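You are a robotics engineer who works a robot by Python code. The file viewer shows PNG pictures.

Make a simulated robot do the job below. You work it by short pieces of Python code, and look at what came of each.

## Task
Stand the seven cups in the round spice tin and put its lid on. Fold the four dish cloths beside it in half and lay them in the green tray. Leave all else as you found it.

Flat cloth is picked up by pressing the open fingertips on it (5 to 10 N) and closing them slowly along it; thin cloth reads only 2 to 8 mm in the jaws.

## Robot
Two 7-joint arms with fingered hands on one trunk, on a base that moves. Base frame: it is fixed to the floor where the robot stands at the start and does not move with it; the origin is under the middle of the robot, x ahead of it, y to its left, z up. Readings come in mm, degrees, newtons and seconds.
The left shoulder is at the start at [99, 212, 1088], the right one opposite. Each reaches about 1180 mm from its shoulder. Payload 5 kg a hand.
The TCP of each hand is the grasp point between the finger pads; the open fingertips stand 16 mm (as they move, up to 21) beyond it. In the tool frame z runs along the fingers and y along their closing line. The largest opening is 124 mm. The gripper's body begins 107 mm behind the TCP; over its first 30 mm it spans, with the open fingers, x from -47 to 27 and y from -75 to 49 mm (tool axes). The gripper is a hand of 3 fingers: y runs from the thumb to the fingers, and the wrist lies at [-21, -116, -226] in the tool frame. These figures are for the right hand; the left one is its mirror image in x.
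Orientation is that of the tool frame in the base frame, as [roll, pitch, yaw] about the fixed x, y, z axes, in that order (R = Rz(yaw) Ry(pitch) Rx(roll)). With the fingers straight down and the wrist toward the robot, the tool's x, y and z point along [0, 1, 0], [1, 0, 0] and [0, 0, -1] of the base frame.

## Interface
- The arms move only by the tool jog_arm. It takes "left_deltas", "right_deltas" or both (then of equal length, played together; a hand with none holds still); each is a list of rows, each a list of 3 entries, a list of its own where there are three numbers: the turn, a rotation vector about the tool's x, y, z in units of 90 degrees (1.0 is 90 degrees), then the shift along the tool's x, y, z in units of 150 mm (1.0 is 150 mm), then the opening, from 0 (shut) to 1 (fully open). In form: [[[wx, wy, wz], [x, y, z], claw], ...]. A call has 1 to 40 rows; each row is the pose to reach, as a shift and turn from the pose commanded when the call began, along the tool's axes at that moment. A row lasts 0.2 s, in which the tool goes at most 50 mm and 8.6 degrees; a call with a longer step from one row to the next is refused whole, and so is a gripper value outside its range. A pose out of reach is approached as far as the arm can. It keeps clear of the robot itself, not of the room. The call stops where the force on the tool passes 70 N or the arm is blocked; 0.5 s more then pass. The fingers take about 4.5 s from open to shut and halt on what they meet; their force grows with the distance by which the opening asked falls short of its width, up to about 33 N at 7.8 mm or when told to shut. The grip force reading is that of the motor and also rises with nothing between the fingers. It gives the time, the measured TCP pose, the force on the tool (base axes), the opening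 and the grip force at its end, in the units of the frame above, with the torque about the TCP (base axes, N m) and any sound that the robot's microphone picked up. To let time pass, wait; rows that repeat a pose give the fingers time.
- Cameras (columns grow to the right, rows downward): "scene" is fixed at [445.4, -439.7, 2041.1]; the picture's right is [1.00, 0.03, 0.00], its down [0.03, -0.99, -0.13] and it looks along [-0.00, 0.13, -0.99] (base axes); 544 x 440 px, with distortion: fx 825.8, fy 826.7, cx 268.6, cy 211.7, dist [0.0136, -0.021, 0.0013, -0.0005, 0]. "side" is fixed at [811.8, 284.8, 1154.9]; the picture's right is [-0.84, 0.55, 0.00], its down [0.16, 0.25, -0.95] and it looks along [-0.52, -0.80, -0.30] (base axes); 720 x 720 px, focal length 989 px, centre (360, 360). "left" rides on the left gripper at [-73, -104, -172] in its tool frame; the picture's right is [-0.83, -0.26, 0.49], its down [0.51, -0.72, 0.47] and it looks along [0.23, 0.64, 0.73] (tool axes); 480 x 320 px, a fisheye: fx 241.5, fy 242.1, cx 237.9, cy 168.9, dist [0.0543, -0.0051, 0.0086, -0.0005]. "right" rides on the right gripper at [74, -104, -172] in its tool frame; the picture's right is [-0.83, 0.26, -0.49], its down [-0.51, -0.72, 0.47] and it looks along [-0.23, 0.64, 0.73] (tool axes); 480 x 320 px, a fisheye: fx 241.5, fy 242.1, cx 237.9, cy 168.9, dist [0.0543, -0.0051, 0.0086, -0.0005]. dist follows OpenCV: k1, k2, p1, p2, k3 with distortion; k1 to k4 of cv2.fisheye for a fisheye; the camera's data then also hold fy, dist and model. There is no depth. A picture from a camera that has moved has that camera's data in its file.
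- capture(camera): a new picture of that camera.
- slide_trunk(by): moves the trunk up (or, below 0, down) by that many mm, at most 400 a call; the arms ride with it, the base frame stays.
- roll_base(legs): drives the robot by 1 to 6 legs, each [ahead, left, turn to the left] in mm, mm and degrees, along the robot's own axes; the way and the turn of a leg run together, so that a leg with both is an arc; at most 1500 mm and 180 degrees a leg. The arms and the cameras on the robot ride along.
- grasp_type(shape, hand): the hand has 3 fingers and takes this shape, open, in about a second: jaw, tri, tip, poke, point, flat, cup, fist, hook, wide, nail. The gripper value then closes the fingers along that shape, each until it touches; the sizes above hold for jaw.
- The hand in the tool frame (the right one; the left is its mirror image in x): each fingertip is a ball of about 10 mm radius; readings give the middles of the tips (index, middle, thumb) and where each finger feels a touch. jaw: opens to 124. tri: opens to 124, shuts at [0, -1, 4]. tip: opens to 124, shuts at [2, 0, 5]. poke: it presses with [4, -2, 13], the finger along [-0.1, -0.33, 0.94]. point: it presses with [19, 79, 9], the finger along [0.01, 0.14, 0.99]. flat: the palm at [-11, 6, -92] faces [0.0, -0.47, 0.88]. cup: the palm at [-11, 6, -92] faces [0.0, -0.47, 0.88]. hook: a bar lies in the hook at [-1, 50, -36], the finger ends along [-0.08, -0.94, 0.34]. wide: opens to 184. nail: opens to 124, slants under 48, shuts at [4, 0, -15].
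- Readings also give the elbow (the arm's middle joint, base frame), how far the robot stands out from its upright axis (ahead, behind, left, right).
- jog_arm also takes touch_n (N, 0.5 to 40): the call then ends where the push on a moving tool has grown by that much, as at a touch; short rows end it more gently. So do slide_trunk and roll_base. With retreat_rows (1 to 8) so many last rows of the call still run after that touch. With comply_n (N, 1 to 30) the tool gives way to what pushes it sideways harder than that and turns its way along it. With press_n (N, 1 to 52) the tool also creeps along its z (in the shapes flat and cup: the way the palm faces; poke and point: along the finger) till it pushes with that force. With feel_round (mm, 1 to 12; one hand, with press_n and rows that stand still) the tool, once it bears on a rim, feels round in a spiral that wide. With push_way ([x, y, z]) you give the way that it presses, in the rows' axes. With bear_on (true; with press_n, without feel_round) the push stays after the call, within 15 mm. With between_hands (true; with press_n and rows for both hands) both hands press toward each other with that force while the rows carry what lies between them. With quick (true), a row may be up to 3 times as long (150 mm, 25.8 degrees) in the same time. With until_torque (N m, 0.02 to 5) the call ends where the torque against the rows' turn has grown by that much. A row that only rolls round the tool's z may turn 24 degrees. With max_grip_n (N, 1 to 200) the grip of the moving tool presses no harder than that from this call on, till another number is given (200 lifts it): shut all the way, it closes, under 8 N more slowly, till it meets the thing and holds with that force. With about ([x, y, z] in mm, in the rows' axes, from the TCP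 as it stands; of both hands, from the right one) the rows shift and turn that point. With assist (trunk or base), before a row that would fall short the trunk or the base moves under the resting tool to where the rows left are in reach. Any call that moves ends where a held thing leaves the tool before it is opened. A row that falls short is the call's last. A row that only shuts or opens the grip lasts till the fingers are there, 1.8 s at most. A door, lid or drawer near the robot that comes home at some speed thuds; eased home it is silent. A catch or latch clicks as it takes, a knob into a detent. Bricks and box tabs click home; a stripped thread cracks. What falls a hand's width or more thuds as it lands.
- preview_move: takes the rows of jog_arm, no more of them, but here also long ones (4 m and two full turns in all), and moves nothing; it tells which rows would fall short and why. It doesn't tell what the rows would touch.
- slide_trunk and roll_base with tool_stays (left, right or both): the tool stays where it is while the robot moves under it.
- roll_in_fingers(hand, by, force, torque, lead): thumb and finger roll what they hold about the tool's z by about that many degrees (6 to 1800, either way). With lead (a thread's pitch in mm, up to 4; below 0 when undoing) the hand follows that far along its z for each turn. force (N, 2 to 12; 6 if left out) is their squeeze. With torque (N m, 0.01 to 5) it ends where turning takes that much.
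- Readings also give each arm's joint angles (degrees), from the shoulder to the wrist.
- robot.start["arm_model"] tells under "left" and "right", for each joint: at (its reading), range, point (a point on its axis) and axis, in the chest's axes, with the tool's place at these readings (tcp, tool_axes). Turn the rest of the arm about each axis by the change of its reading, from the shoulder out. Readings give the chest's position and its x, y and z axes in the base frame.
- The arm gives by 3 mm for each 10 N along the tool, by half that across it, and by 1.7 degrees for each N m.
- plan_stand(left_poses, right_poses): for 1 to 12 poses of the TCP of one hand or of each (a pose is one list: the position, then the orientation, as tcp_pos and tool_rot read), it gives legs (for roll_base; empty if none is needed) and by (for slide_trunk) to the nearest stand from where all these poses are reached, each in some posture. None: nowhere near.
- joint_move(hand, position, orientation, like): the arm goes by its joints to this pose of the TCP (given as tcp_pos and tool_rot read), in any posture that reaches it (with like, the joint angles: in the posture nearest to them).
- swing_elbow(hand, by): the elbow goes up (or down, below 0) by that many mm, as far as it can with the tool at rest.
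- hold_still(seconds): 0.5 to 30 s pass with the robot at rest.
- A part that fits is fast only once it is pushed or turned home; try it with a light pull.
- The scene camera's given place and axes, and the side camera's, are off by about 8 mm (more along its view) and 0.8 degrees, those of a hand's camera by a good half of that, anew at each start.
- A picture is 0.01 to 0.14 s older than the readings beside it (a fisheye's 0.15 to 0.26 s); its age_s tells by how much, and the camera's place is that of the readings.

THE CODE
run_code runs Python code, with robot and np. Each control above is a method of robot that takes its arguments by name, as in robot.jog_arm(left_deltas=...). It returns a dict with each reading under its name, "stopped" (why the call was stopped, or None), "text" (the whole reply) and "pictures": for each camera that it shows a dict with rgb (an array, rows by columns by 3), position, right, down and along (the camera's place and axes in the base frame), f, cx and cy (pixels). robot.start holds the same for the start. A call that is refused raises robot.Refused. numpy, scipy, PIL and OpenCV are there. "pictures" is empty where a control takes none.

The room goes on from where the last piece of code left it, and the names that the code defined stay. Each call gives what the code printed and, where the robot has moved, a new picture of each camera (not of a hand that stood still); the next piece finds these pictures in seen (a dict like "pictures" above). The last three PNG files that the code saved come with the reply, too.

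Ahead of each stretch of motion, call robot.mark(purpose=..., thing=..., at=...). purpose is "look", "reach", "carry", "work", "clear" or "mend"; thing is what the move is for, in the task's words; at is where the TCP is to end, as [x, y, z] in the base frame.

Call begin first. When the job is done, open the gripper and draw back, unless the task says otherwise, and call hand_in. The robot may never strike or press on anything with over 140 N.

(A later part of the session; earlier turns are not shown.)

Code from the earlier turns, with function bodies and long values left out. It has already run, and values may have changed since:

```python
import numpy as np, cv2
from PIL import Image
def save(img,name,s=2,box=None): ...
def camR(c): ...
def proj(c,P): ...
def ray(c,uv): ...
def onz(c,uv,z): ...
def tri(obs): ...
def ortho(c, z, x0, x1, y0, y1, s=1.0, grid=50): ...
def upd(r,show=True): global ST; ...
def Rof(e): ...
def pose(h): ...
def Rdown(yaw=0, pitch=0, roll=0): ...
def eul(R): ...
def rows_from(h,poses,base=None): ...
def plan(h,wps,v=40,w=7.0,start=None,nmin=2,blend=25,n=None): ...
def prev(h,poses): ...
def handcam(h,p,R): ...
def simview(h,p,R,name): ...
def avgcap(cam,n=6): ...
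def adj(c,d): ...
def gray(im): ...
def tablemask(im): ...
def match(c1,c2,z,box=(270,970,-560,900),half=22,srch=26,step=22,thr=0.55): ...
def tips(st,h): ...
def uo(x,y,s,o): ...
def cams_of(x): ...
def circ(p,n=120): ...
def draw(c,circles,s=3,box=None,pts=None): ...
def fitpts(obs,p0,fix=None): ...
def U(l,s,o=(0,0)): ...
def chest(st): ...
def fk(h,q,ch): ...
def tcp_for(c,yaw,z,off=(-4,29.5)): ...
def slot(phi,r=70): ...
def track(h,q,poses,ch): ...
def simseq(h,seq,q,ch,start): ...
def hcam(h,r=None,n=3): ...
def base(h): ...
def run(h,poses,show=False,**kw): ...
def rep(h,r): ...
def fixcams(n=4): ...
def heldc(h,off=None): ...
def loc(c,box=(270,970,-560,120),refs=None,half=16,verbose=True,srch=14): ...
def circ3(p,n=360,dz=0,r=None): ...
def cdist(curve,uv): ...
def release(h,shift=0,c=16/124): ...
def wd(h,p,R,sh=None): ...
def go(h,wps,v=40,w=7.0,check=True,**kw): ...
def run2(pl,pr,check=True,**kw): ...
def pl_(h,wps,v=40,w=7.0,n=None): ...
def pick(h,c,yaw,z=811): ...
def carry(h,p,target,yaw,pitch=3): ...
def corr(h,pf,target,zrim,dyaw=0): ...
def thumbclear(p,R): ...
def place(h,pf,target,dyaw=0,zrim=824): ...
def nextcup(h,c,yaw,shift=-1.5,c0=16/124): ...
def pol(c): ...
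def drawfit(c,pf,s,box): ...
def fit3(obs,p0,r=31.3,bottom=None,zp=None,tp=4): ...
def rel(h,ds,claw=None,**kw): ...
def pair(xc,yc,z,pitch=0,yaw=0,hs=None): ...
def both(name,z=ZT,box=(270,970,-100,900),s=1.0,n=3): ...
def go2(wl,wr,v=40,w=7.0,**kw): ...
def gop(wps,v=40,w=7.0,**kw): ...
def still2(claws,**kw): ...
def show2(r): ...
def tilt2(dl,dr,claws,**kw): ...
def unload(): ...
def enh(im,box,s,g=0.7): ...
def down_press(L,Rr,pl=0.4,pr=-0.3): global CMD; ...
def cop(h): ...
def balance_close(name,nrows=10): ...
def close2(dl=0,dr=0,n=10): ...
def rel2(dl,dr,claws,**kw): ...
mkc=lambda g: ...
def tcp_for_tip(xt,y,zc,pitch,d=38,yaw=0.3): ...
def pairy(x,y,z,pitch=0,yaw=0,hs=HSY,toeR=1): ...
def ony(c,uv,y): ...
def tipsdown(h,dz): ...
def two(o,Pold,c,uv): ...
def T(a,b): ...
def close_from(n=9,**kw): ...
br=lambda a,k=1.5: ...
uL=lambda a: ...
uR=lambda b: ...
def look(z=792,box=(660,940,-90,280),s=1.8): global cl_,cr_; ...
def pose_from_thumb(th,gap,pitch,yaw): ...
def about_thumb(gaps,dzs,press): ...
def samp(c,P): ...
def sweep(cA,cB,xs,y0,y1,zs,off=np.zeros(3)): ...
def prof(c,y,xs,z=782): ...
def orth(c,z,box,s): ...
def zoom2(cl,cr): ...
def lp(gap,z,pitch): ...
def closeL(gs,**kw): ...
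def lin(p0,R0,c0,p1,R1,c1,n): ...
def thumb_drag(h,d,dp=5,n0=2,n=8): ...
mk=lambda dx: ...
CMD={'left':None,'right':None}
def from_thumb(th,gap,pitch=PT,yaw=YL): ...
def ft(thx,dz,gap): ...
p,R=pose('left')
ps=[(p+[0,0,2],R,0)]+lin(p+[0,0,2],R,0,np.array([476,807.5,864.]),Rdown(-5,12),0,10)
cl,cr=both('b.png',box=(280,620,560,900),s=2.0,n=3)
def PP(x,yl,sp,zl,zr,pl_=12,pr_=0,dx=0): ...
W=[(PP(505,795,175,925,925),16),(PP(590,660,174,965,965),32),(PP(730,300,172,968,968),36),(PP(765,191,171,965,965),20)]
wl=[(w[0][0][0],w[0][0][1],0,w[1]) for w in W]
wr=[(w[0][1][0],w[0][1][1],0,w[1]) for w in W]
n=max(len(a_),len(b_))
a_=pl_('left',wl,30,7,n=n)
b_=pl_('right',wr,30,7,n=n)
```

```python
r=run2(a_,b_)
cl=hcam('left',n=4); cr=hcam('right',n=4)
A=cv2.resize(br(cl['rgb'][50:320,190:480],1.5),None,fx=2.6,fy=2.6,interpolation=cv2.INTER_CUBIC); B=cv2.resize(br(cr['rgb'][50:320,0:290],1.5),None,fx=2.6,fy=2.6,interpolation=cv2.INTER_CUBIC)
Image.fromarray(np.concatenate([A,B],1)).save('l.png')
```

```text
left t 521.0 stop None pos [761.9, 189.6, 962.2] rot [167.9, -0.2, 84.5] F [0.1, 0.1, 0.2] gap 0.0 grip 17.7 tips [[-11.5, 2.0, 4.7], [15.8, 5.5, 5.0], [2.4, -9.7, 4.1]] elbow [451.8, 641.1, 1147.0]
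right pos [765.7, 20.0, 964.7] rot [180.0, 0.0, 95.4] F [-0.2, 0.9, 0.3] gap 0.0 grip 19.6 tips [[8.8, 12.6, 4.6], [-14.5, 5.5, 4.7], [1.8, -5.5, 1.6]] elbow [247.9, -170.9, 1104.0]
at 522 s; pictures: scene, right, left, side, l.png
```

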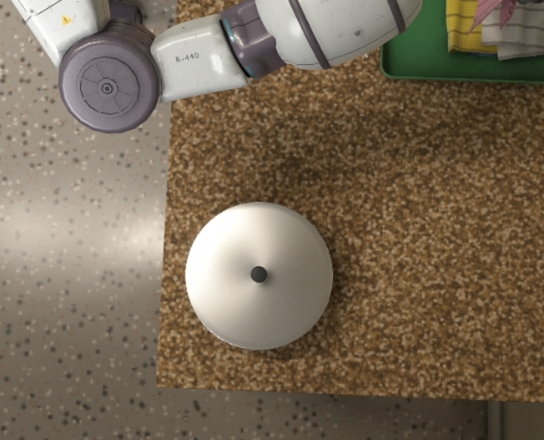

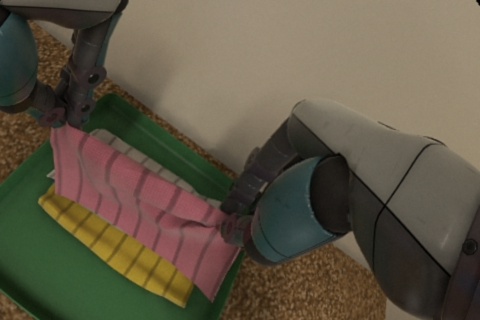

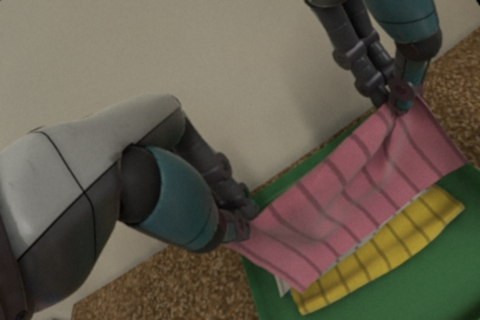

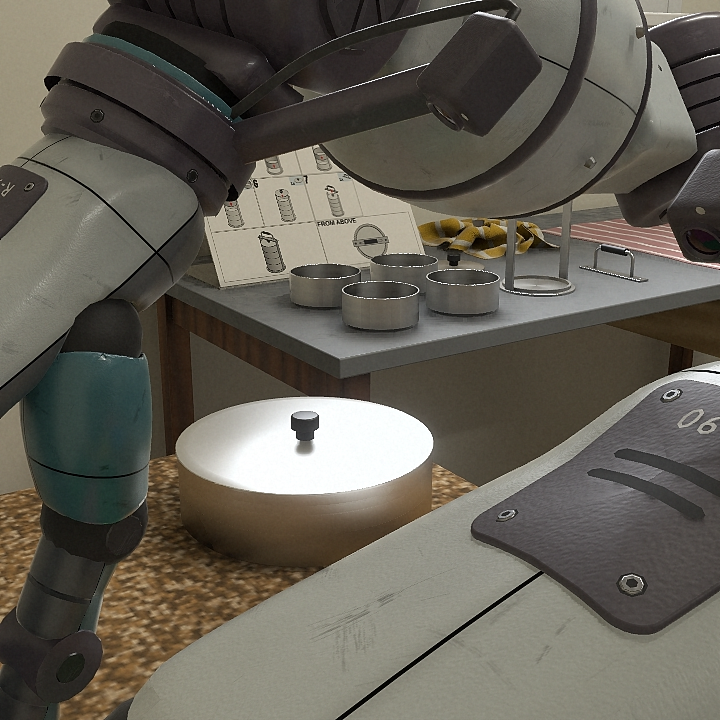

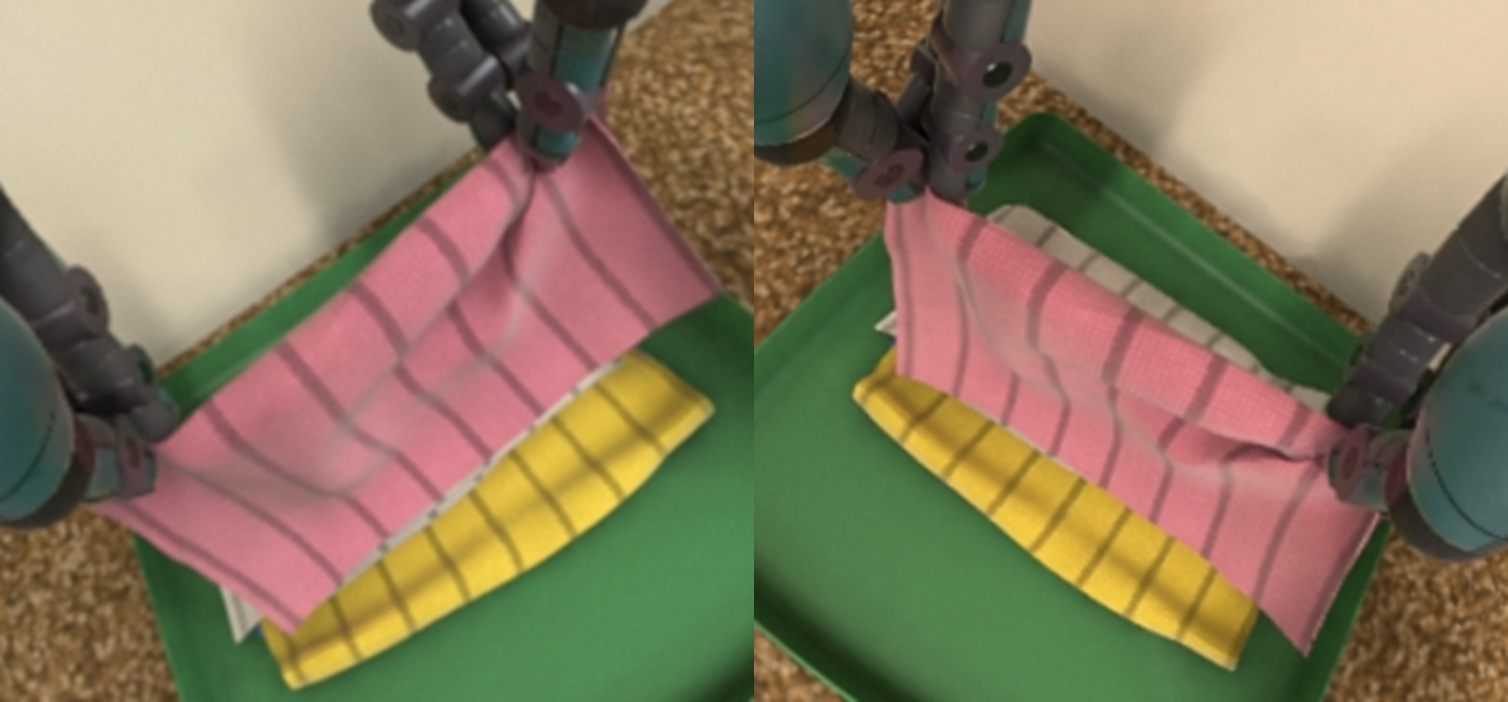

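```python
cl=hcam('left',n=4); cr=hcam('right',n=4)
def LP(u,v): return (190+(u+.5)/2.6-.5,50+(v+.5)/2.6-.5)
def RP(u,v): return ((u-754+.5)/2.6-.5,50+(v+.5)/2.6-.5)
def shifted(c,off):
    d=dict(c); d['position']=np.array(c['position'])-np.array(off); return d
crs=shifted(cr,[0,9,2])
print(cl['position'],cr['position'])
Ls=[(293,634),(341,583),(388,540),(440,497),(490,457),(541,415),(598,366),(652,327),(722,292)]
Rs=[(897,372),(955,396),(1005,423),(1054,455),(1106,486),(1153,522),(1203,563),(1254,606),(1307,655)]
for l,r_ in zip(Ls,Rs): print(tri([(cl,LP(*l)),(crs,RP(*r_))]))
print('yellow corners',tri([(cl,LP(293,688)),(crs,RP(852,395))]),tri([(cl,LP(714,407)),(crs,RP(1234,670))]))
print('crest',[tri([(cl,LP(*l)),(crs,RP(*r_))]) for l,r_ in [((205,402),(980,218)),((278,343),(1055,262)),((350,283),(1135,308)),((420,215),(1225,358))]])
sc=avgcap('scene',5); save(br(sc['rgb'],1.3),'s.png',9,(435,0,544,70))
```

```text
[ 623.4  131.3 1102.2] [ 661.1   82.1 1132.7]
(array([734. , 199.6, 801.5]), [[0.4, 0.1], [-0.0, -0.4]])
(array([742.7, 166.5, 806. ]), [[0.7, 0.2], [-0.1, -0.8]])
(array([745.9, 136.3, 812.7]), [[1.0, 0.3], [-0.1, -1.0]])
(array([744.2, 105.8, 824.9]), [[1.1, 0.3], [-0.1, -1.1]])
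(array([746. ,  76.8, 825.7]), [[1.0, 0.3], [-0.1, -1.0]])
(array([740.1,  50.2, 841.1]), [[1.6, 0.3], [-0.2, -1.5]])
(array([730.4,  25.4, 864.7]), [[2.1, 0.4], [-0.3, -2.0]])
(array([724. ,  -0.1, 872.6]), [[2.9, 0.3], [-0.5, -2.8]])
(array([714.3, -29.8, 876.5]), [[1.7, 0.2], [-0.3, -1.6]])
yellow corners (array([710.3, 211. , 798.3]), [[0.5, 0.2], [-0.0, -0.5]]) (array([703.2, -26. , 805.7]), [[0.8, 0.1], [-0.1, -0.7]])
crest [(array([755.2, 158.4, 955.2]), [[2.4, 0.6], [-0.3, -2.4]]), (array([758.7, 129.4, 955.5]), [[2.0, 0.5], [-0.2, -2.1]]), (array([762.2,  99.8, 955.9]), [[1.7, 0.4], [-0.2, -1.8]]), (array([764.9,  67.8, 959.2]), [[2.4, 0.4], [-0.3, -2.5]])]
at 522 s; pictures: s.png
```

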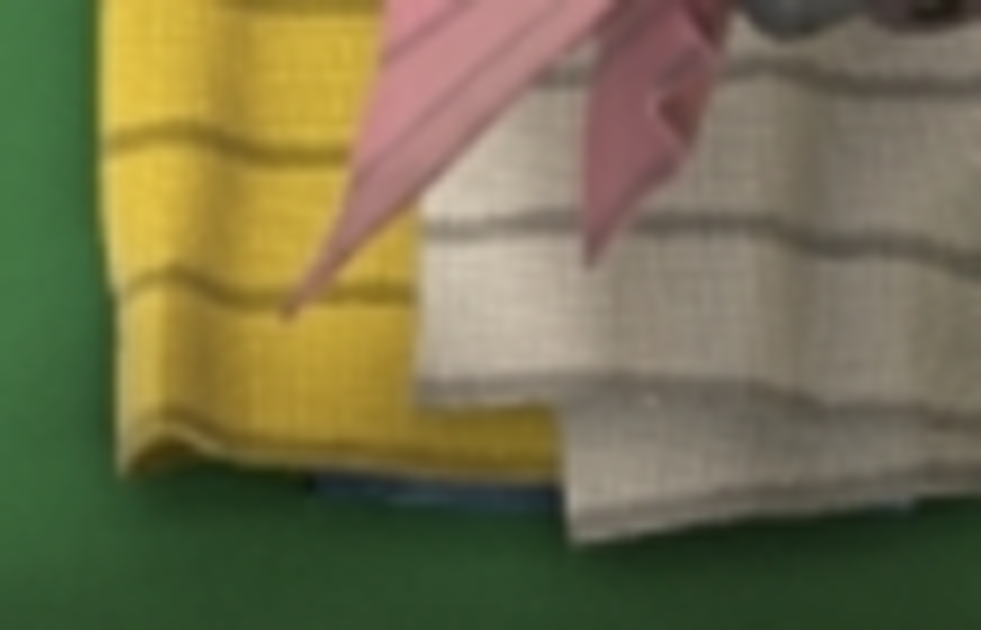

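```python
robot.mark(purpose='carry',thing='pink dish cloth',at=[800,115,975])
CMD={'left':None,'right':None}
r=go2([(np.array([770,193,977.]),Rdown(-5,9),0,8),(np.array([796,200,977.]),Rdown(-5,4),0,8)],[(np.array([774,23,979.]),Rdown(5.5,8),0,8),(np.array([803,30,975.]),Rdown(5.5,26),0,8)],v=8,w=4)
def lk():
    global cl,cr,crs
    cl=hcam('left',n=4); cr=hcam('right',n=4); crs=shifted(cr,[0,9,2])
    A=cv2.resize(br(cl['rgb'][50:320,190:480],1.5),None,fx=2.6,fy=2.6,interpolation=cv2.INTER_CUBIC); B=cv2.resize(br(cr['rgb'][50:320,0:290],1.5),None,fx=2.6,fy=2.6,interpolation=cv2.INTER_CUBIC)
    Image.fromarray(np.concatenate([A,B],1)).save('l.png')
    global sc
    sc=avgcap('scene',4); save(br(sc['rgb'],1.3),'s.png',6,(380,0,544,90))
lk()
```

```text
left t 524.2 stop None pos [795.8, 200.0, 977.6] rot [175.8, -0.2, 85.3] F [0.0, 0.0, -0.2] gap 0.0 grip 18.1 tips [[-11.5, 2.0, 4.7], [15.2, 4.7, 5.7], [2.4, -9.7, 4.1]] elbow [462.2, 624.0, 1166.8]
right pos [802.7, 30.1, 975.2] rot [153.9, 0.0, 95.6] F [0.1, 0.9, -0.7] gap 0.0 grip 20.3 tips [[7.7, 10.9, 4.8], [-14.5, 5.5, 4.7], [1.8, -5.5, 1.6]] elbow [195.2, -174.3, 1063.2]
at 525 s; pictures: scene, right, left, side, l.png, s.png
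```

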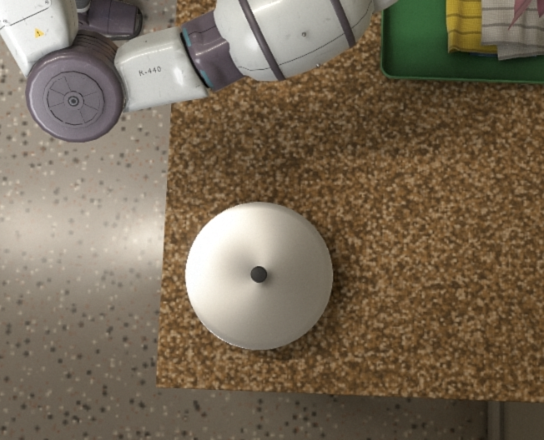

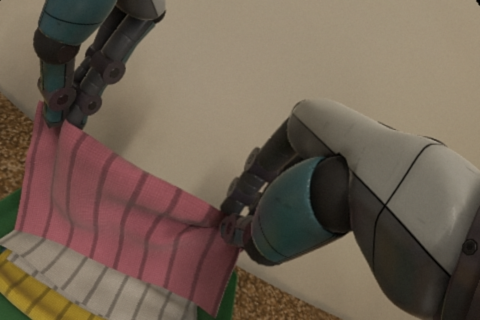

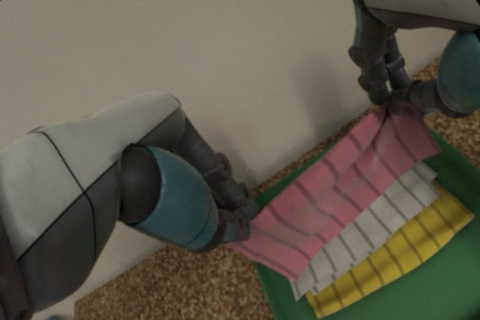

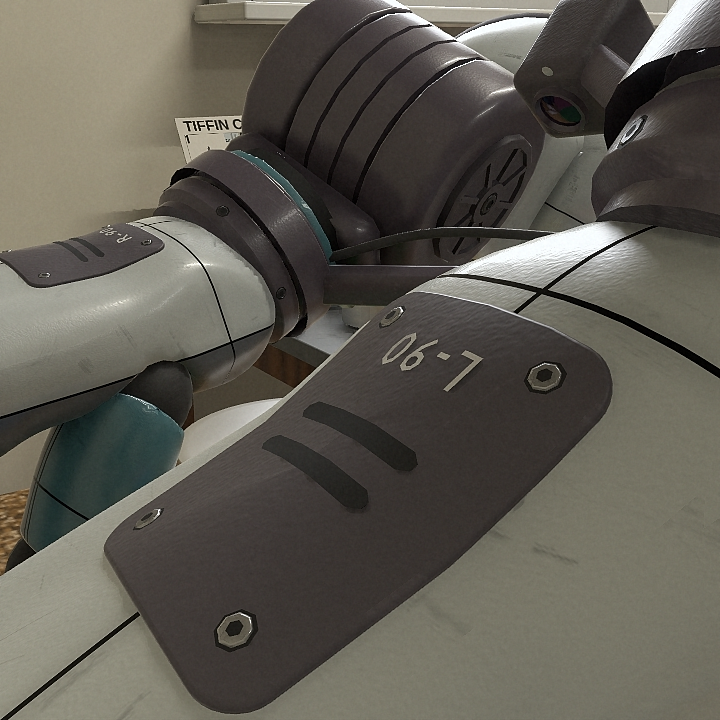

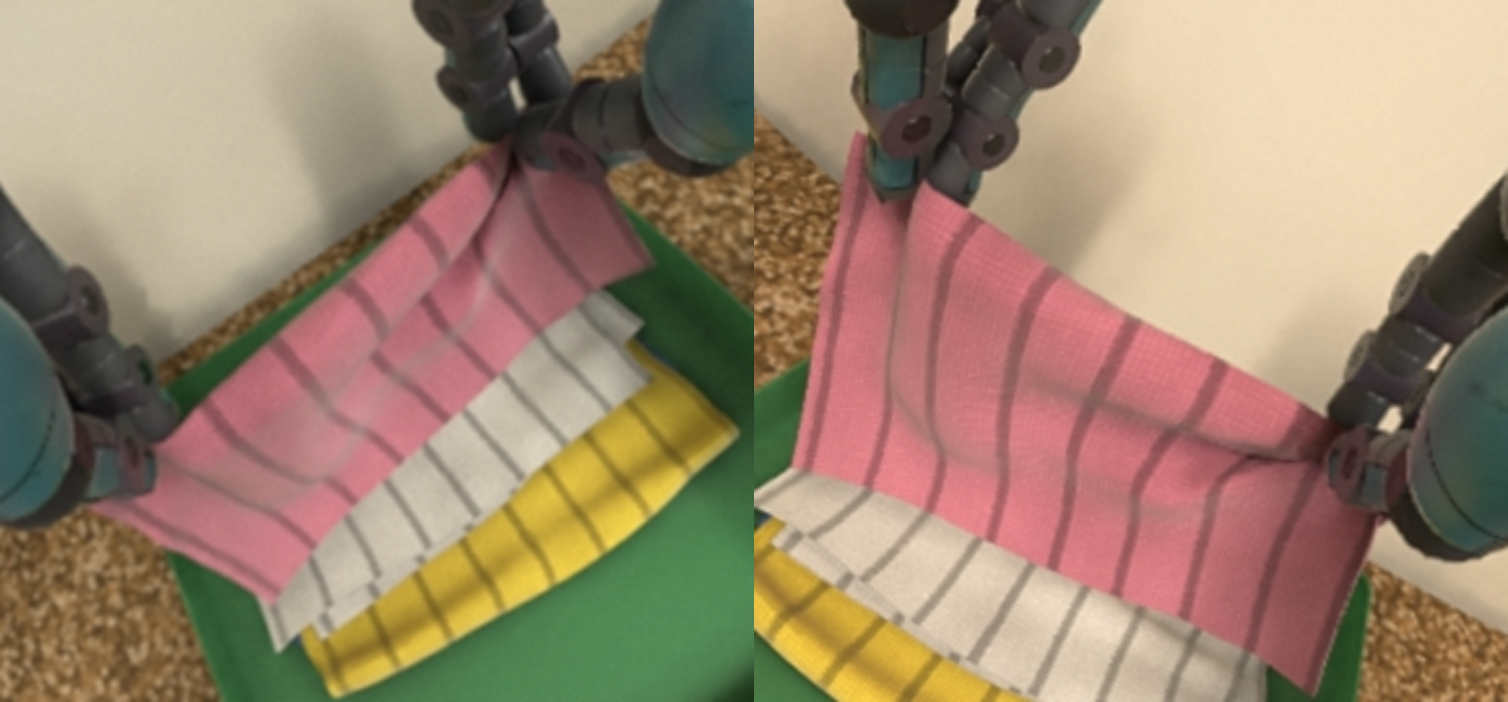

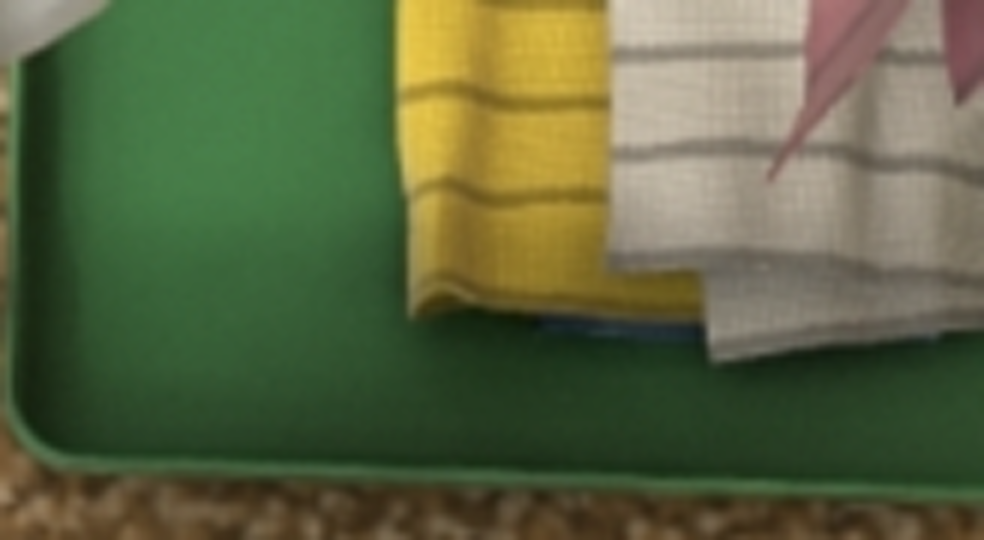

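```python
Ls=[(276,603),(313,548),(358,502),(402,459),(447,418),(491,380),(540,334),(588,294),(654,263)]
Rs=[(792,466),(869,490),(930,510),(990,539),(1052,569),(1117,596),(1182,621),(1253,652),(1314,695)]
print(cl['position'],crs['position'])
for l,r_ in zip(Ls,Rs): print(tri([(cl,LP(*l)),(crs,RP(*r_))]))
print('white',tri([(cl,LP(277,654)),(crs,RP(754,500))]),tri([(cl,LP(375,580)),(crs,RP(860,580))]),tri([(cl,LP(470,522)),(crs,RP(963,655))]))
print(onz(sc,[(380+768/6,184/6)],875),onz(sc,[(380+958/6,106/6)],885), onz(sc,[(380+610/6,268/6)],795))
```

```text
[ 678.4  138.  1134. ] [ 634.3   77.  1081.2]
(array([766.1, 214.4, 816. ]), [[0.0, -0.1], [-0.1, 0.0]])
(array([784.9, 184.8, 809.3]), [[0.2, -0.9], [-1.0, 0.1]])
(array([787.5, 152.1, 825.3]), [[0.1, -0.4], [-0.4, 0.1]])
(array([792.8, 122.6, 827.2]), [[-0.0, 0.0], [0.0, -0.0]])
(array([796.6,  92.6, 829.1]), [[-0.0, 0.0], [0.0, -0.0]])
(array([798.3,  63.2, 834. ]), [[0.3, -1.0], [-1.1, 0.2]])
(array([796.5,  33.6, 846.3]), [[0.1, -0.2], [-0.2, 0.0]])
(array([797. ,   0.9, 848.9]), [[0.4, -1.1], [-1.2, 0.2]])
(array([780.7, -25.8, 864.6]), [[0.0, -0.1], [-0.1, 0.0]])
white (array([750.6, 230.1, 788.3]), [[0.7, -2.6], [-3.2, 0.1]]) (array([759.6, 167.3, 780.8]), [[0.1, -0.7], [-0.8, 0.1]]) (array([757.2, 108.2, 785.6]), [[0.1, -0.6], [-0.7, 0.1]])
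[783.2  -7.9 875. ] [826.5   9.5 885. ] [765.1  -2.3 795. ]
at 525 s; pictures: none, as the robot has not moved
```

```python
import time
try:
    import numba; print('numba',numba.__version__)
except Exception as e: print('no numba')
def ground(x):
    return np.interp(x,[0,700,712,728,755,762,900],[0,0,12,6,6,9,9])
def sim(trajs,kb,ic=9,T=7.0,dt=5e-4,mu_c=0.7,mu_f=0.3,snap=0.25):
    B=len(trajs); n=15; l=17.7; G=9810.; ks=5e5; kc=3e5; th=2.0
    kb=np.broadcast_to(np.array(kb,float),(B,))[:,None,None]*G/l   # (ell/l)^3
    ts=np.arange(0,T,dt); TR=np.stack([np.stack([np.interp(ts,np.array(t)[:,0],np.array(t)[:,k]) for k in range(1,6)],-1) for t in trajs],1) # x,z,pitch,gap,held
    X=np.zeros((B,n,2)); V=np.zeros_like(X)
    for i in range(n): X[:,i,0]=TR[0,:,0]+np.sign(i-ic)*(2+abs(i-ic)); X[:,i,1]=TR[0,:,1]+8-abs(i-ic)*l
    I,J=np.meshgrid(np.arange(n),np.arange(n-1),indexing='ij'); ok=((I!=J)&(I!=J+1))[None]
    out=[]; Cp=None
    for s in range(len(ts)):
        x,z,pt,gap,held=TR[s].T; a=np.radians(pt); tz=np.stack([np.sin(a),-np.cos(a)],-1); ty=np.stack([np.cos(a),np.sin(a)],-1); P=np.stack([x,z],-1)
        F=np.zeros_like(X); F[...,1]-=G; F-=6*V
        d=X[:,1:]-X[:,:-1]; L=np.linalg.norm(d,axis=-1,keepdims=True); u=d/L
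        f=(ks*(L-l)+150*((V[:,1:]-V[:,:-1])*u).sum(-1,keepdims=True))*u; F[:,:-1]+=f; F[:,1:]-=f
        lap=kb*(d[:,1:]-d[:,:-1]); F[:,:-2]-=lap; F[:,1:-1]+=2*lap; F[:,2:]-=lap
        h=(held>0.5)[:,None]; c=P-8*tz
        for k,tg,kk in((ic,c,3e5),(ic-1,c+l*(0.97*tz-0.24*ty),3e4),(ic+1,c+l*(0.97*tz+0.24*ty),3e4)):
            F[:,k]+=h*(kk*(tg-X[:,k])-100*V[:,k]*(k==ic))
        # self contact
        r=X[:,:,None]-X[:,None,:-1]; t=np.clip((r*u[:,None]).sum(-1)/L[:,None,:,0],0,1); q=r-t[...,None]*d[:,None]; D=np.linalg.norm(q,axis=-1)+1e-9
        m=ok&(D<th)
        if m.any():
            b_,i_,j_=np.nonzero(m); nn=q[m]/D[m][:,None]; tt=t[m][:,None]; vr=V[b_,i_]-((1-tt)*V[b_,j_]+tt*V[b_,j_+1]); vn=(vr*nn).sum(-1,keepdims=True)
            N=np.maximum(kc*0.5*(th-D[m][:,None])-100*vn,0); vt=vr-vn*nn; sp=np.linalg.norm(vt,axis=-1,keepdims=True)+1e-9
            ff=N*nn-vt/sp*np.minimum(mu_c*N,sp*0.35/dt); np.add.at(F,(b_,i_),ff); np.add.at(F,(b_,j_),-ff*(1-tt)); np.add.at(F,(b_,j_+1),-ff*tt)
        # fingertips after release
        C=np.stack([P-ty*(gap[:,None]/2+11),P+ty*(gap[:,None]/2+11)],1); VC=np.zeros_like(C) if Cp is None else (C-Cp)/dt; Cp=C
        if (~h).any():
            r=C[:,:,None]-X[:,None,:-1]; t=np.clip((r*u[:,None]).sum(-1)/L[:,None,:,0],0,1); q=r-t[...,None]*d[:,None]; D=np.linalg.norm(q,axis=-1)+1e-9; m=(D<11)&(~h)[...,None]
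            if m.any():
                b_,i_,j_=np.nonzero(m); nn=-q[m]/D[m][:,None]; tt=t[m][:,None]; vr=((1-tt)*V[b_,j_]+tt*V[b_,j_+1])-VC[b_,i_]; vn=(vr*nn).sum(-1,keepdims=True)
                N=np.clip(kc*0.3*(11-D[m][:,None])-100*vn,0,40*G); vt=vr-vn*nn; sp=np.linalg.norm(vt,axis=-1,keepdims=True)+1e-9
                ff=N*nn-vt/sp*np.minimum(1.0*N,sp*0.35/dt); np.add.at(F,(b_,j_),ff*(1-tt)); np.add.at(F,(b_,j_+1),ff*tt)
        g=ground(X[...,0])+1; pen=g-X[...,1]; N=np.where(pen>0,np.maximum(kc*pen-300*V[...,1],0),0); F[...,1]+=N
        mu=np.where(X[...,0]>700,mu_c,mu_f); F[...,0]-=np.clip(F[...,0]+V[...,0]/dt,-mu*N,mu*N)
        V+=F*dt; X+=V*dt
        if s%int(snap/dt)==0: out.append((X.copy(),C.copy()))
    out.append((X.copy(),C.copy()))
    return out
def plot(out,idx,name,rows=None,sc_=1.1):
    rows=rows or range(len(out[0][0])); W=int(210*sc_); H=int(150*sc_)
    im=np.full((H*len(rows),W*len(idx),3),255,np.uint8)
    for a,b in enumerate(rows):
        for k,i in enumerate(idx):
            X,C=out[i]; f=lambda p:(int(k*W+(p[0]-630)*sc_),int((a+1)*H-4-p[1]*sc_))
            xs=np.arange(630,838,2.); cv2.polylines(im,[np.array([f(p) for p in zip(xs,ground(xs))])],False,(0,160,0),1)
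            cv2.polylines(im,[np.array([f(p) for p in X[b]])],False,(200,0,80),1,cv2.LINE_AA); cv2.circle(im,f(X[b][7]),2,(0,0,255),-1)
            for c in C[b]:
                if c[1]<135: cv2.circle(im,f(c),int(11*sc_),(120,120,120),1)
    Image.fromarray(im).save(name)
def score(X):
    return [(round(float(x[0,0]-x[14,0])),round(float(np.mean([np.linalg.norm(x[i]-x[14-i]) for i in range(7)]))),int(np.argmin(x[:,0]))-7,round(float(np.ptp(x[:,0]))),round(float(x[:,1].max())),round(float(x[0,0]))) for x in X]
def slack(xb,pe,xe=712,He=22,Hm=92):
    tr=[(0,800,185,0,0,1),(0.8,800,185,0,0,1),(1.3,795,158,0,0,1),(2.2,748,122,0,0,1),(3.0,xb,Hm,pe*0.3,0,1)]
    for k,an in enumerate([25,50,75,90]): tr.append((3.0+0.4*(k+1),xb-(xb-xe)*np.sin(np.radians(an)),He+(Hm-He)*np.cos(np.radians(an)),pe*(0.3+0.7*(k+1)/4),0,1))
    return tr+[(4.9,xe,He,pe,0,1),(4.91,xe,He,pe,4,0),(5.6,xe,He,pe,30,0),(6.3,xe,He+60,pe,30,0)]
t0=time.time()
trs=[slack(780,pe) for pe in(0,-30)]*3
out=sim(trs,[0.4,0.4,0.9,0.9,2,2]); print(time.time()-t0,score(out[-1][0])); plot(out,[9,12,14,16,19,23,-1],'a.png')
```

```text
no numba
2.9744560718536377 [(18, 27, 1, 98, 23, 803), (14, 26, 1, 105, 18, 796), (9, 27, 2, 93, 29, 792), (11, 9, 0, 123, 20, 792), (0, 2, 0, 122, 13, 786), (10, 12, 0, 123, 19, 792)]
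at 525 s; pictures: a.png
```

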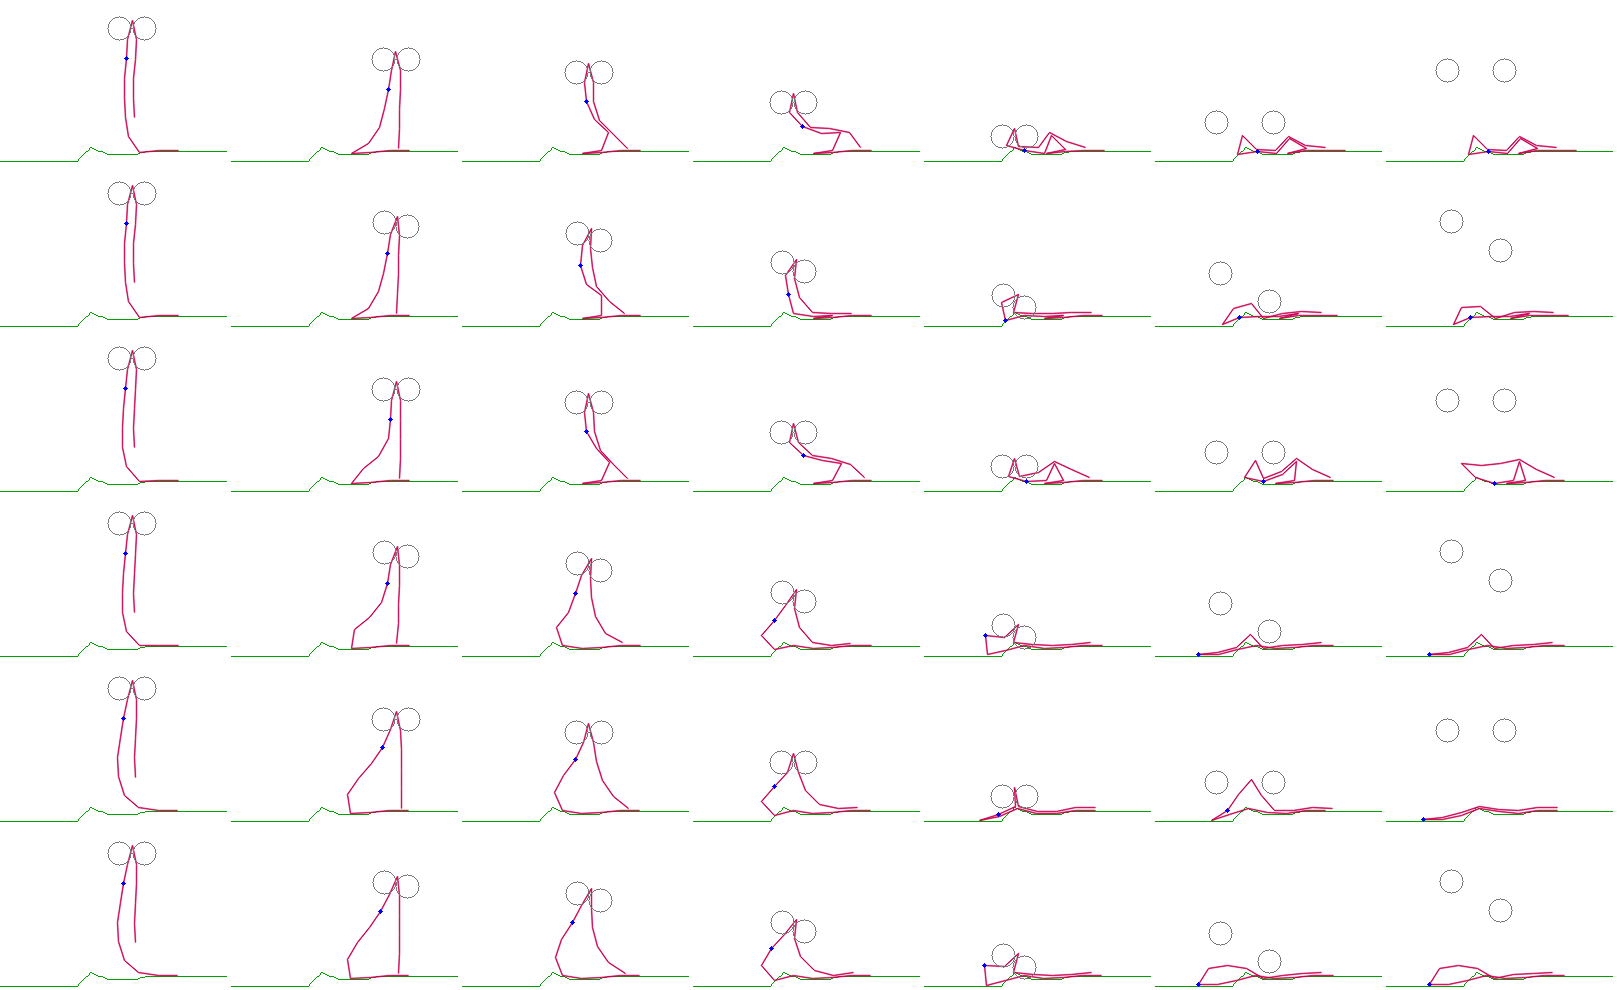

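```python
import os; print(os.cpu_count())
def mk(v,dx=0,dz=0):
    # 6 waypoints (x,z,pitch) + release shift, then rise
    w=v[:18].reshape(6,3); tt=[1.6,2.3,3.0,3.6,4.2,4.8]
    tr=[(0,800,185,0,0,1),(0.5,800,185,0,0,1),(1.0,795,158+dz,0,0,1)]+[(t,x+dx,max(z,21)+dz*(z>40),np.clip(p,-40,40),0,1) for t,(x,z,p) in zip(tt,w)]
    _,x,z,p,_,_=tr[-1]; rx=np.clip(v[18],-25,35)
    return tr+[(4.9,x,z,p,0,1),(4.91,x,z,p,4,0),(5.5,x+rx,z,p,28,0),(6.0,x+rx,z+55,p,28,0)]
def cost(X):
    pd=np.stack([np.linalg.norm(X[:,i]-X[:,14-i],axis=-1) for i in range(7)],1)
    return pd.mean(1)+0.5*pd[:,0]+0.6*np.maximum(X[:,:,1].max(1)-18,0)+0.4*np.maximum(115-np.ptp(X[:,:,0],axis=1),0)
CASES=[(0.3,0,0),(0.45,5,-4),(0.6,-5,4),(0.9,0,0)]
mu_=np.array([760,135,-15, 735,105,-25, 765,95,-35, 745,70,-35, 720,40,-35, 712,22,-25, 5.]); sd=np.array([12,10,12, 15,14,12, 15,10,10, 15,12,10, 14,10,12, 12,2,18, 12.])
rng=np.random.default_rng(0)
def cem(it,N=40):
    global mu_,sd,best
    for k in range(it):
        t0=time.time(); Pp=mu_+sd*rng.standard_normal((N,19)); Pp[0]=mu_
        o=sim([mk(v,c[1],c[2]) for v in Pp for c in CASES],[c[0] for v in Pp for c in CASES],T=6.5,dt=7e-4,snap=10)
        c=cost(o[-1][0]).reshape(N,-1); s_=c.mean(1); e=np.argsort(s_)[:8]
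        print(k,round(time.time()-t0),'mean path',c[0].round(),'best',c[e[0]].round(),'elite',s_[e].mean().round(1)); best=Pp[e[0]]
        mu_=0.3*mu_+0.7*Pp[e].mean(0); sd=0.6*sd+0.4*Pp[e].std(0)
cem(3); print(mu_.round())
```

```text
2
0 22 mean path [ 51. 129.  29.  18.] best [20. 34. 54. 24.] elite 38.8
1 21 mean path [ 39. 131.  20.  60.] best [33. 24. 34. 32.] elite 38.2
2 20 mean path [39. 81. 17. 39.] best [27. 26. 13. 17.] elite 30.4
[762. 128. -10. 734. 101. -24. 778.  93. -34. 738.  65. -42. 708.  41. -34. 715.  23. -13.  12.]
at 525 s; pictures: none, as the robot has not moved
```

```python
cem(4); print(mu_.round(),sd.round())
```

```text
0 20 mean path [20. 30.  3. 17.] best [20. 30.  3. 17.] elite 25.5
1 21 mean path [21. 20. 22. 22.] best [20. 20. 22. 22.] elite 23.6
2 22 mean path [33. 20. 22. 23.] best [37. 31.  3.  3.] elite 21.6
3 22 mean path [33. 22. 22. 22.] best [22. 22.  3.  3.] elite 19.0
[767. 138.  -5. 739. 103. -25. 786.  98. -37. 742.  67. -40. 703.  42. -31. 707.  23. -10.  13.] [10.  7.  9. 12.  6.  7.  8.  5.  6.  7.  7.  6.  5.  4. 10.  5.  1.  7.  8.]
at 525 s; pictures: none, as the robot has not moved
```

```python
cem(3); print(mu_.round(),sd.round(),best.round())
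CS=[(0.25,0,0),(0.35,4,3),(0.45,-4,-3),(0.6,0,0),(0.8,5,0),(1.2,0,0)]
out=sim([mk(mu_,c[1],c[2]) for c in CS],[c[0] for c in CS],T=6.5,snap=0.2); print(score(out[-1][0])); plot(out,[8,11,15,18,21,24,27,-1],'a.png',sc_=0.95)
```

```text
0 22 mean path [33. 22. 22. 22.] best [35. 20.  3.  3.] elite 20.6
1 20 mean path [32. 20.  3. 22.] best [20. 20.  3.  3.] elite 17.0
2 21 mean path [32. 20.  3. 22.] best [29. 22.  3.  3.] elite 19.4
[771. 136.  -0. 745. 108. -22. 787.  99. -39. 742.  68. -37. 705.  42. -34. 707.  23. -11.  12.] [ 8.  5.  7. 11.  6.  5.  6.  4.  5.  7.  5.  4.  4.  3.  7.  3.  1.  5.  6.] [758. 133.  -9. 740. 104. -13. 776.  97. -40. 735.  67. -36. 711.  42. -47. 707.  23.  -6.   9.]
[(12, 25, 1, 105, 17, 792), (6, 21, 1, 105, 15, 792), (6, 21, 1, 105, 15, 793), (3, 19, 1, 105, 12, 791), (1, 17, 1, 105, 12, 792), (0, 2, 0, 123, 12, 792)]
at 525 s; pictures: a.png
```

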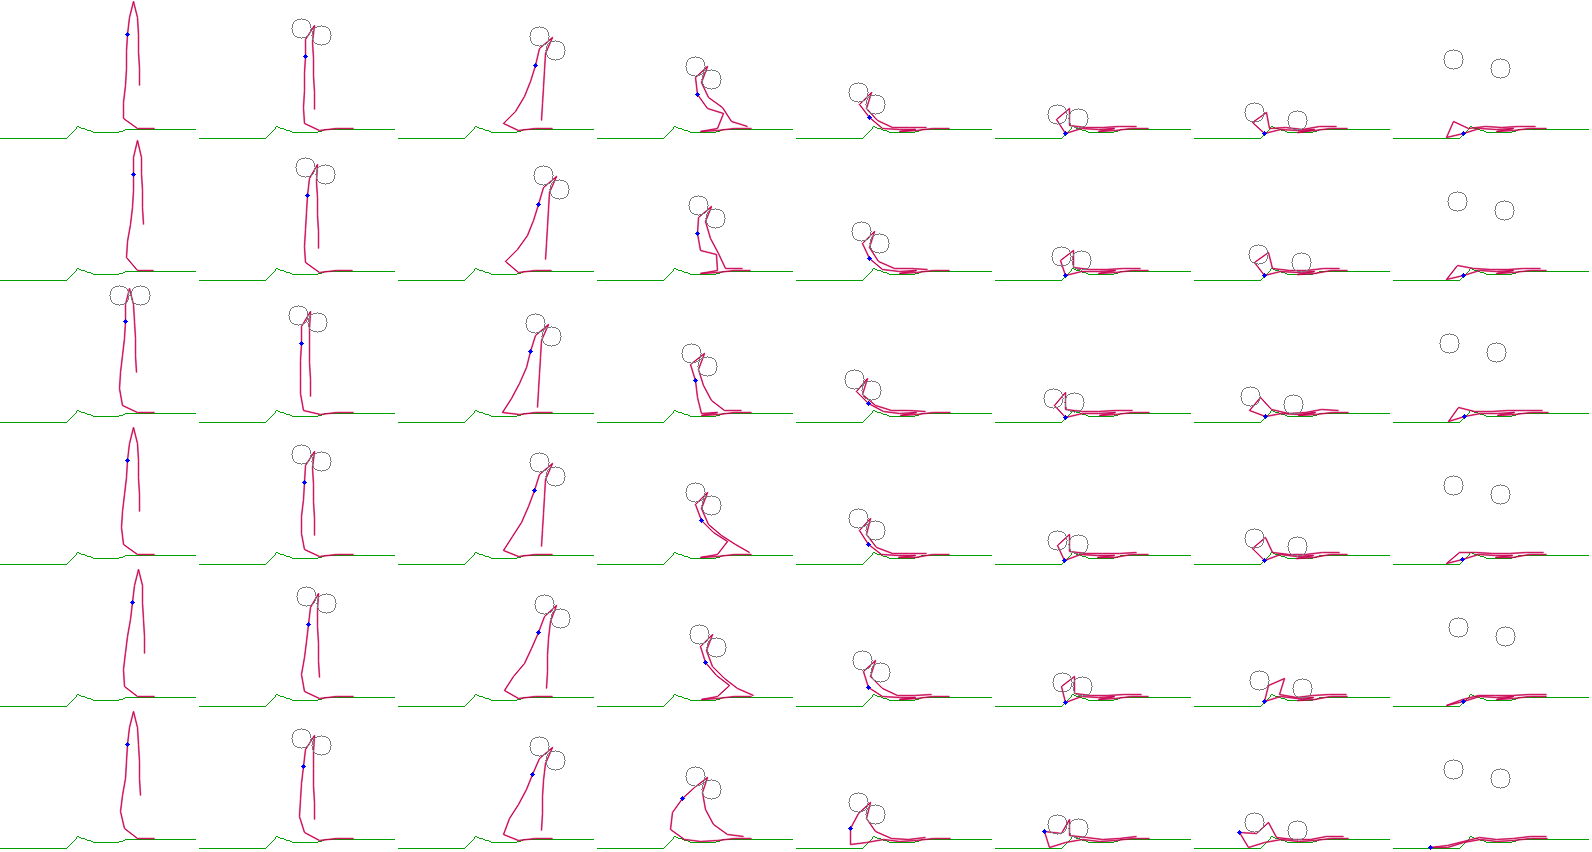

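```python
def planB(xn,Hn,xe,He,pe,rx=10,pn=0):
    tr=[(0,800,185,0,0,1),(0.5,800,185,0,0,1),(1.0,795,158,0,0,1),(1.6,765,130,0,0,1),(2.4,725,92,0,0,1),(3.3,xn,Hn,pn,0,1),(3.8,xn+6,(Hn+He)/2-4,(pn+pe)/2,0,1),(4.8,xe,He,pe,0,1)]
    return tr+[(4.9,xe,He,pe,0,1),(4.91,xe,He,pe,4,0),(5.5,xe+rx,He,pe,28,0),(6.0,xe+rx,He+55,pe,28,0)]
vs=[(665,45,705,23,30),(665,30,705,23,40),(655,22,710,23,40),(670,50,700,28,0)]
ks_=[0.3,0.5,0.8]
out=sim([planB(*v) for v in vs for k in ks_],[k for v in vs for k in ks_],T=6.5,snap=0.2); 
for i,s_ in enumerate(score(out[-1][0])): print(vs[i//3],ks_[i%3],s_)
plot(out,[12,16,19,21,24,27,-1],'a.png',rows=[0,1,2,6,7,8,10],sc_=0.95)
```

```text
(665, 45, 705, 23, 30) 0.3 (37, 27, 0, 121, 14, 797)
(665, 45, 705, 23, 30) 0.5 (37, 27, 0, 121, 14, 797)
(665, 45, 705, 23, 30) 0.8 (37, 26, 0, 121, 15, 798)
(665, 30, 705, 23, 40) 0.3 (38, 19, 2, 89, 18, 800)
(665, 30, 705, 23, 40) 0.5 (35, 18, 2, 89, 15, 801)
(665, 30, 705, 23, 40) 0.8 (107, 80, 2, 133, 73, 816)
(655, 22, 710, 23, 40) 0.3 (50, 21, 2, 90, 26, 804)
(655, 22, 710, 23, 40) 0.5 (49, 22, 2, 92, 25, 804)
(655, 22, 710, 23, 40) 0.8 (36, 35, 1, 138, 14, 819)
(670, 50, 700, 28, 0) 0.3 (55, 38, 0, 123, 23, 793)
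(670, 50, 700, 28, 0) 0.5 (53, 39, 1, 123, 19, 793)
(670, 50, 700, 28, 0) 0.8 (53, 39, 1, 123, 19, 792)
at 525 s; pictures: a.png
```

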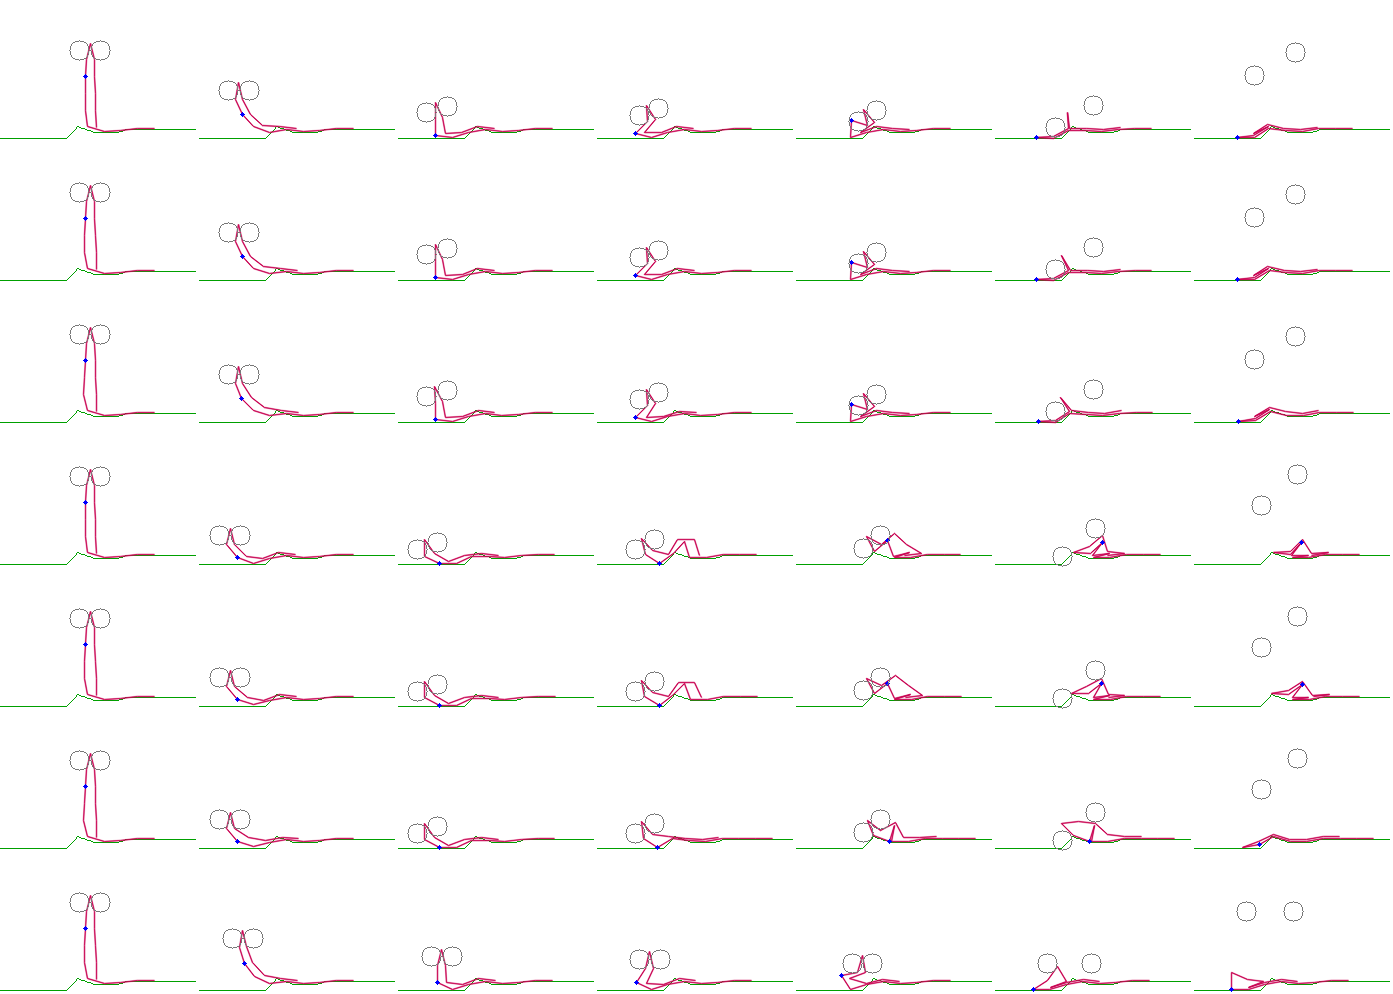

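```python
def zmin(x,p,gap):
    a=np.radians(p); r=gap/2+11
    return max(ground(x-r*np.cos(a))+r*np.sin(a),ground(x+r*np.cos(a))-r*np.sin(a))+11+5.5
def mk2(v,dx=0,dz=0):
    w=v[:12].reshape(4,3); tt=[2.3,2.9,3.5,4.1]
    tr=[(0,800,185,0,0,1),(0.4,800,185,0,0,1),(0.8,795,158+dz,0,0,1),(1.3,765,130,0,0,1),(1.8,725,92,0,0,1)]
    for t,(x,z,p) in zip(tt,w):
        p=np.clip(p,-40,45); tr.append((t,x+dx,max(z+dz*(z>35),zmin(x+dx,p,0)),p,0,1))
    _,x,z,p,_,_=tr[-1]; tr+=[(4.2,x,z,p,0,1),(4.21,x,z,p,4,0)]
    for t,(rx,rz,g_,rp) in zip([4.7,5.3],v[12:20].reshape(2,4)):
        g_=np.clip(g_,6,50); p=np.clip(rp,-40,45); x+=rx; z=max(z+rz,zmin(x,p,g_)); tr.append((t,x,z,p,g_,0))
    return tr+[(5.8,x,z+55,p,g_,0)]
CASES=[(0.3,0,0),(0.45,5,-4),(0.6,-5,4),(0.8,0,0)]
mu_=np.array([668,45,0, 675,32,10, 700,26,10, 712,25,5,  10,0,18,0, 15,0,28,0.]); sd=np.array([10,8,18, 10,8,18, 12,7,20, 12,6,20,  10,5,7,18, 14,6,12,18.])
def cem2(it,N=44):
    global mu_,sd,best,hist
    for k in range(it):
        t0=time.time(); Pp=mu_+sd*rng.standard_normal((N,len(mu_))); Pp[0]=mu_
        o=sim([mk2(v,c[1],c[2]) for v in Pp for c in CASES],[c[0] for v in Pp for c in CASES],T=6.2,dt=7e-4,snap=10)
        c=cost(o[-1][0]).reshape(N,-1); s_=c.mean(1); e=np.argsort(s_)[:8]; hist+= [(s_[i],Pp[i]) for i in e]
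        print(k,round(time.time()-t0),'mean path',c[0].round(),'best',c[e[0]].round(),'elite',s_[e].mean().round(1)); best=Pp[e[0]]
        mu_=0.3*mu_+0.7*Pp[e].mean(0); sd=0.65*sd+0.35*Pp[e].std(0)
hist=[]; cem2(4); print(mu_.round(),best.round())
```

```text
0 22 mean path [40. 54. 54. 54.] best [48. 43. 38. 17.] elite 40.3
1 22 mean path [26. 51. 54. 54.] best [24. 13.  3.  3.] elite 29.1
2 22 mean path [25. 49. 53. 52.] best [34.  3.  3.  3.] elite 26.0
3 22 mean path [14. 35. 13. 17.] best [25. 13.  3. 14.] elite 26.3
[675.  45.   4. 678.  23.  -6. 700.  24.   5. 726.  25.  17.  -1.  -2.  22.   3.  16.  -4.  34.  11.] [675.  36. -13. 669.  24. -16. 698.  26.  15. 714.  22.  32.  -2.  -7.  32.  -1.  15.  -8.  32.   6.]
at 525 s; pictures: none, as the robot has not moved
```

```python
cem2(4); print(mu_.round(),sd.round(),best.round())
out=sim([mk2(mu_,c[1],c[2]) for c in CS],[c[0] for c in CS],T=6.2,snap=0.1); print(score(out[-1][0])); plot(out,[23,29,35,41,44,47,53,-1],'a.png',sc_=0.95)
```

```text
0 24 mean path [21. 33. 17. 17.] best [26. 17. 13. 17.] elite 24.6
1 24 mean path [24. 22. 13. 13.] best [50.  3.  3.  3.] elite 19.9
2 25 mean path [24. 17. 17. 17.] best [25. 13.  3.  3.] elite 16.8
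3 24 mean path [24. 17. 13. 13.] best [14. 13.  3. 13.] elite 17.3
[677.  46.  11. 674.  22. -23. 699.  24.   7. 719.  23.  16.  -3.  -1.  21.   5.  20.  -6.  30.  20.] [ 4.  5. 15.  4.  3. 11.  4.  3.  9.  6.  4.  9.  6.  4.  4. 15.  6.  3.  8. 16.] [680.  44.   1. 672.  23. -17. 703.  22.  16. 716.  25.   9.  -8.  -3.  25.   6.  19.  -6.  21.  17.]
[(0, 8, 0, 104, 16, 772), (1, 12, -1, 105, 14, 792), (1, 12, -1, 104, 14, 790), (1, 7, -1, 105, 13, 792), (1, 12, -1, 105, 13, 794), (-6, 14, -1, 110, 27, 793)]
at 525 s; pictures: a.png
```

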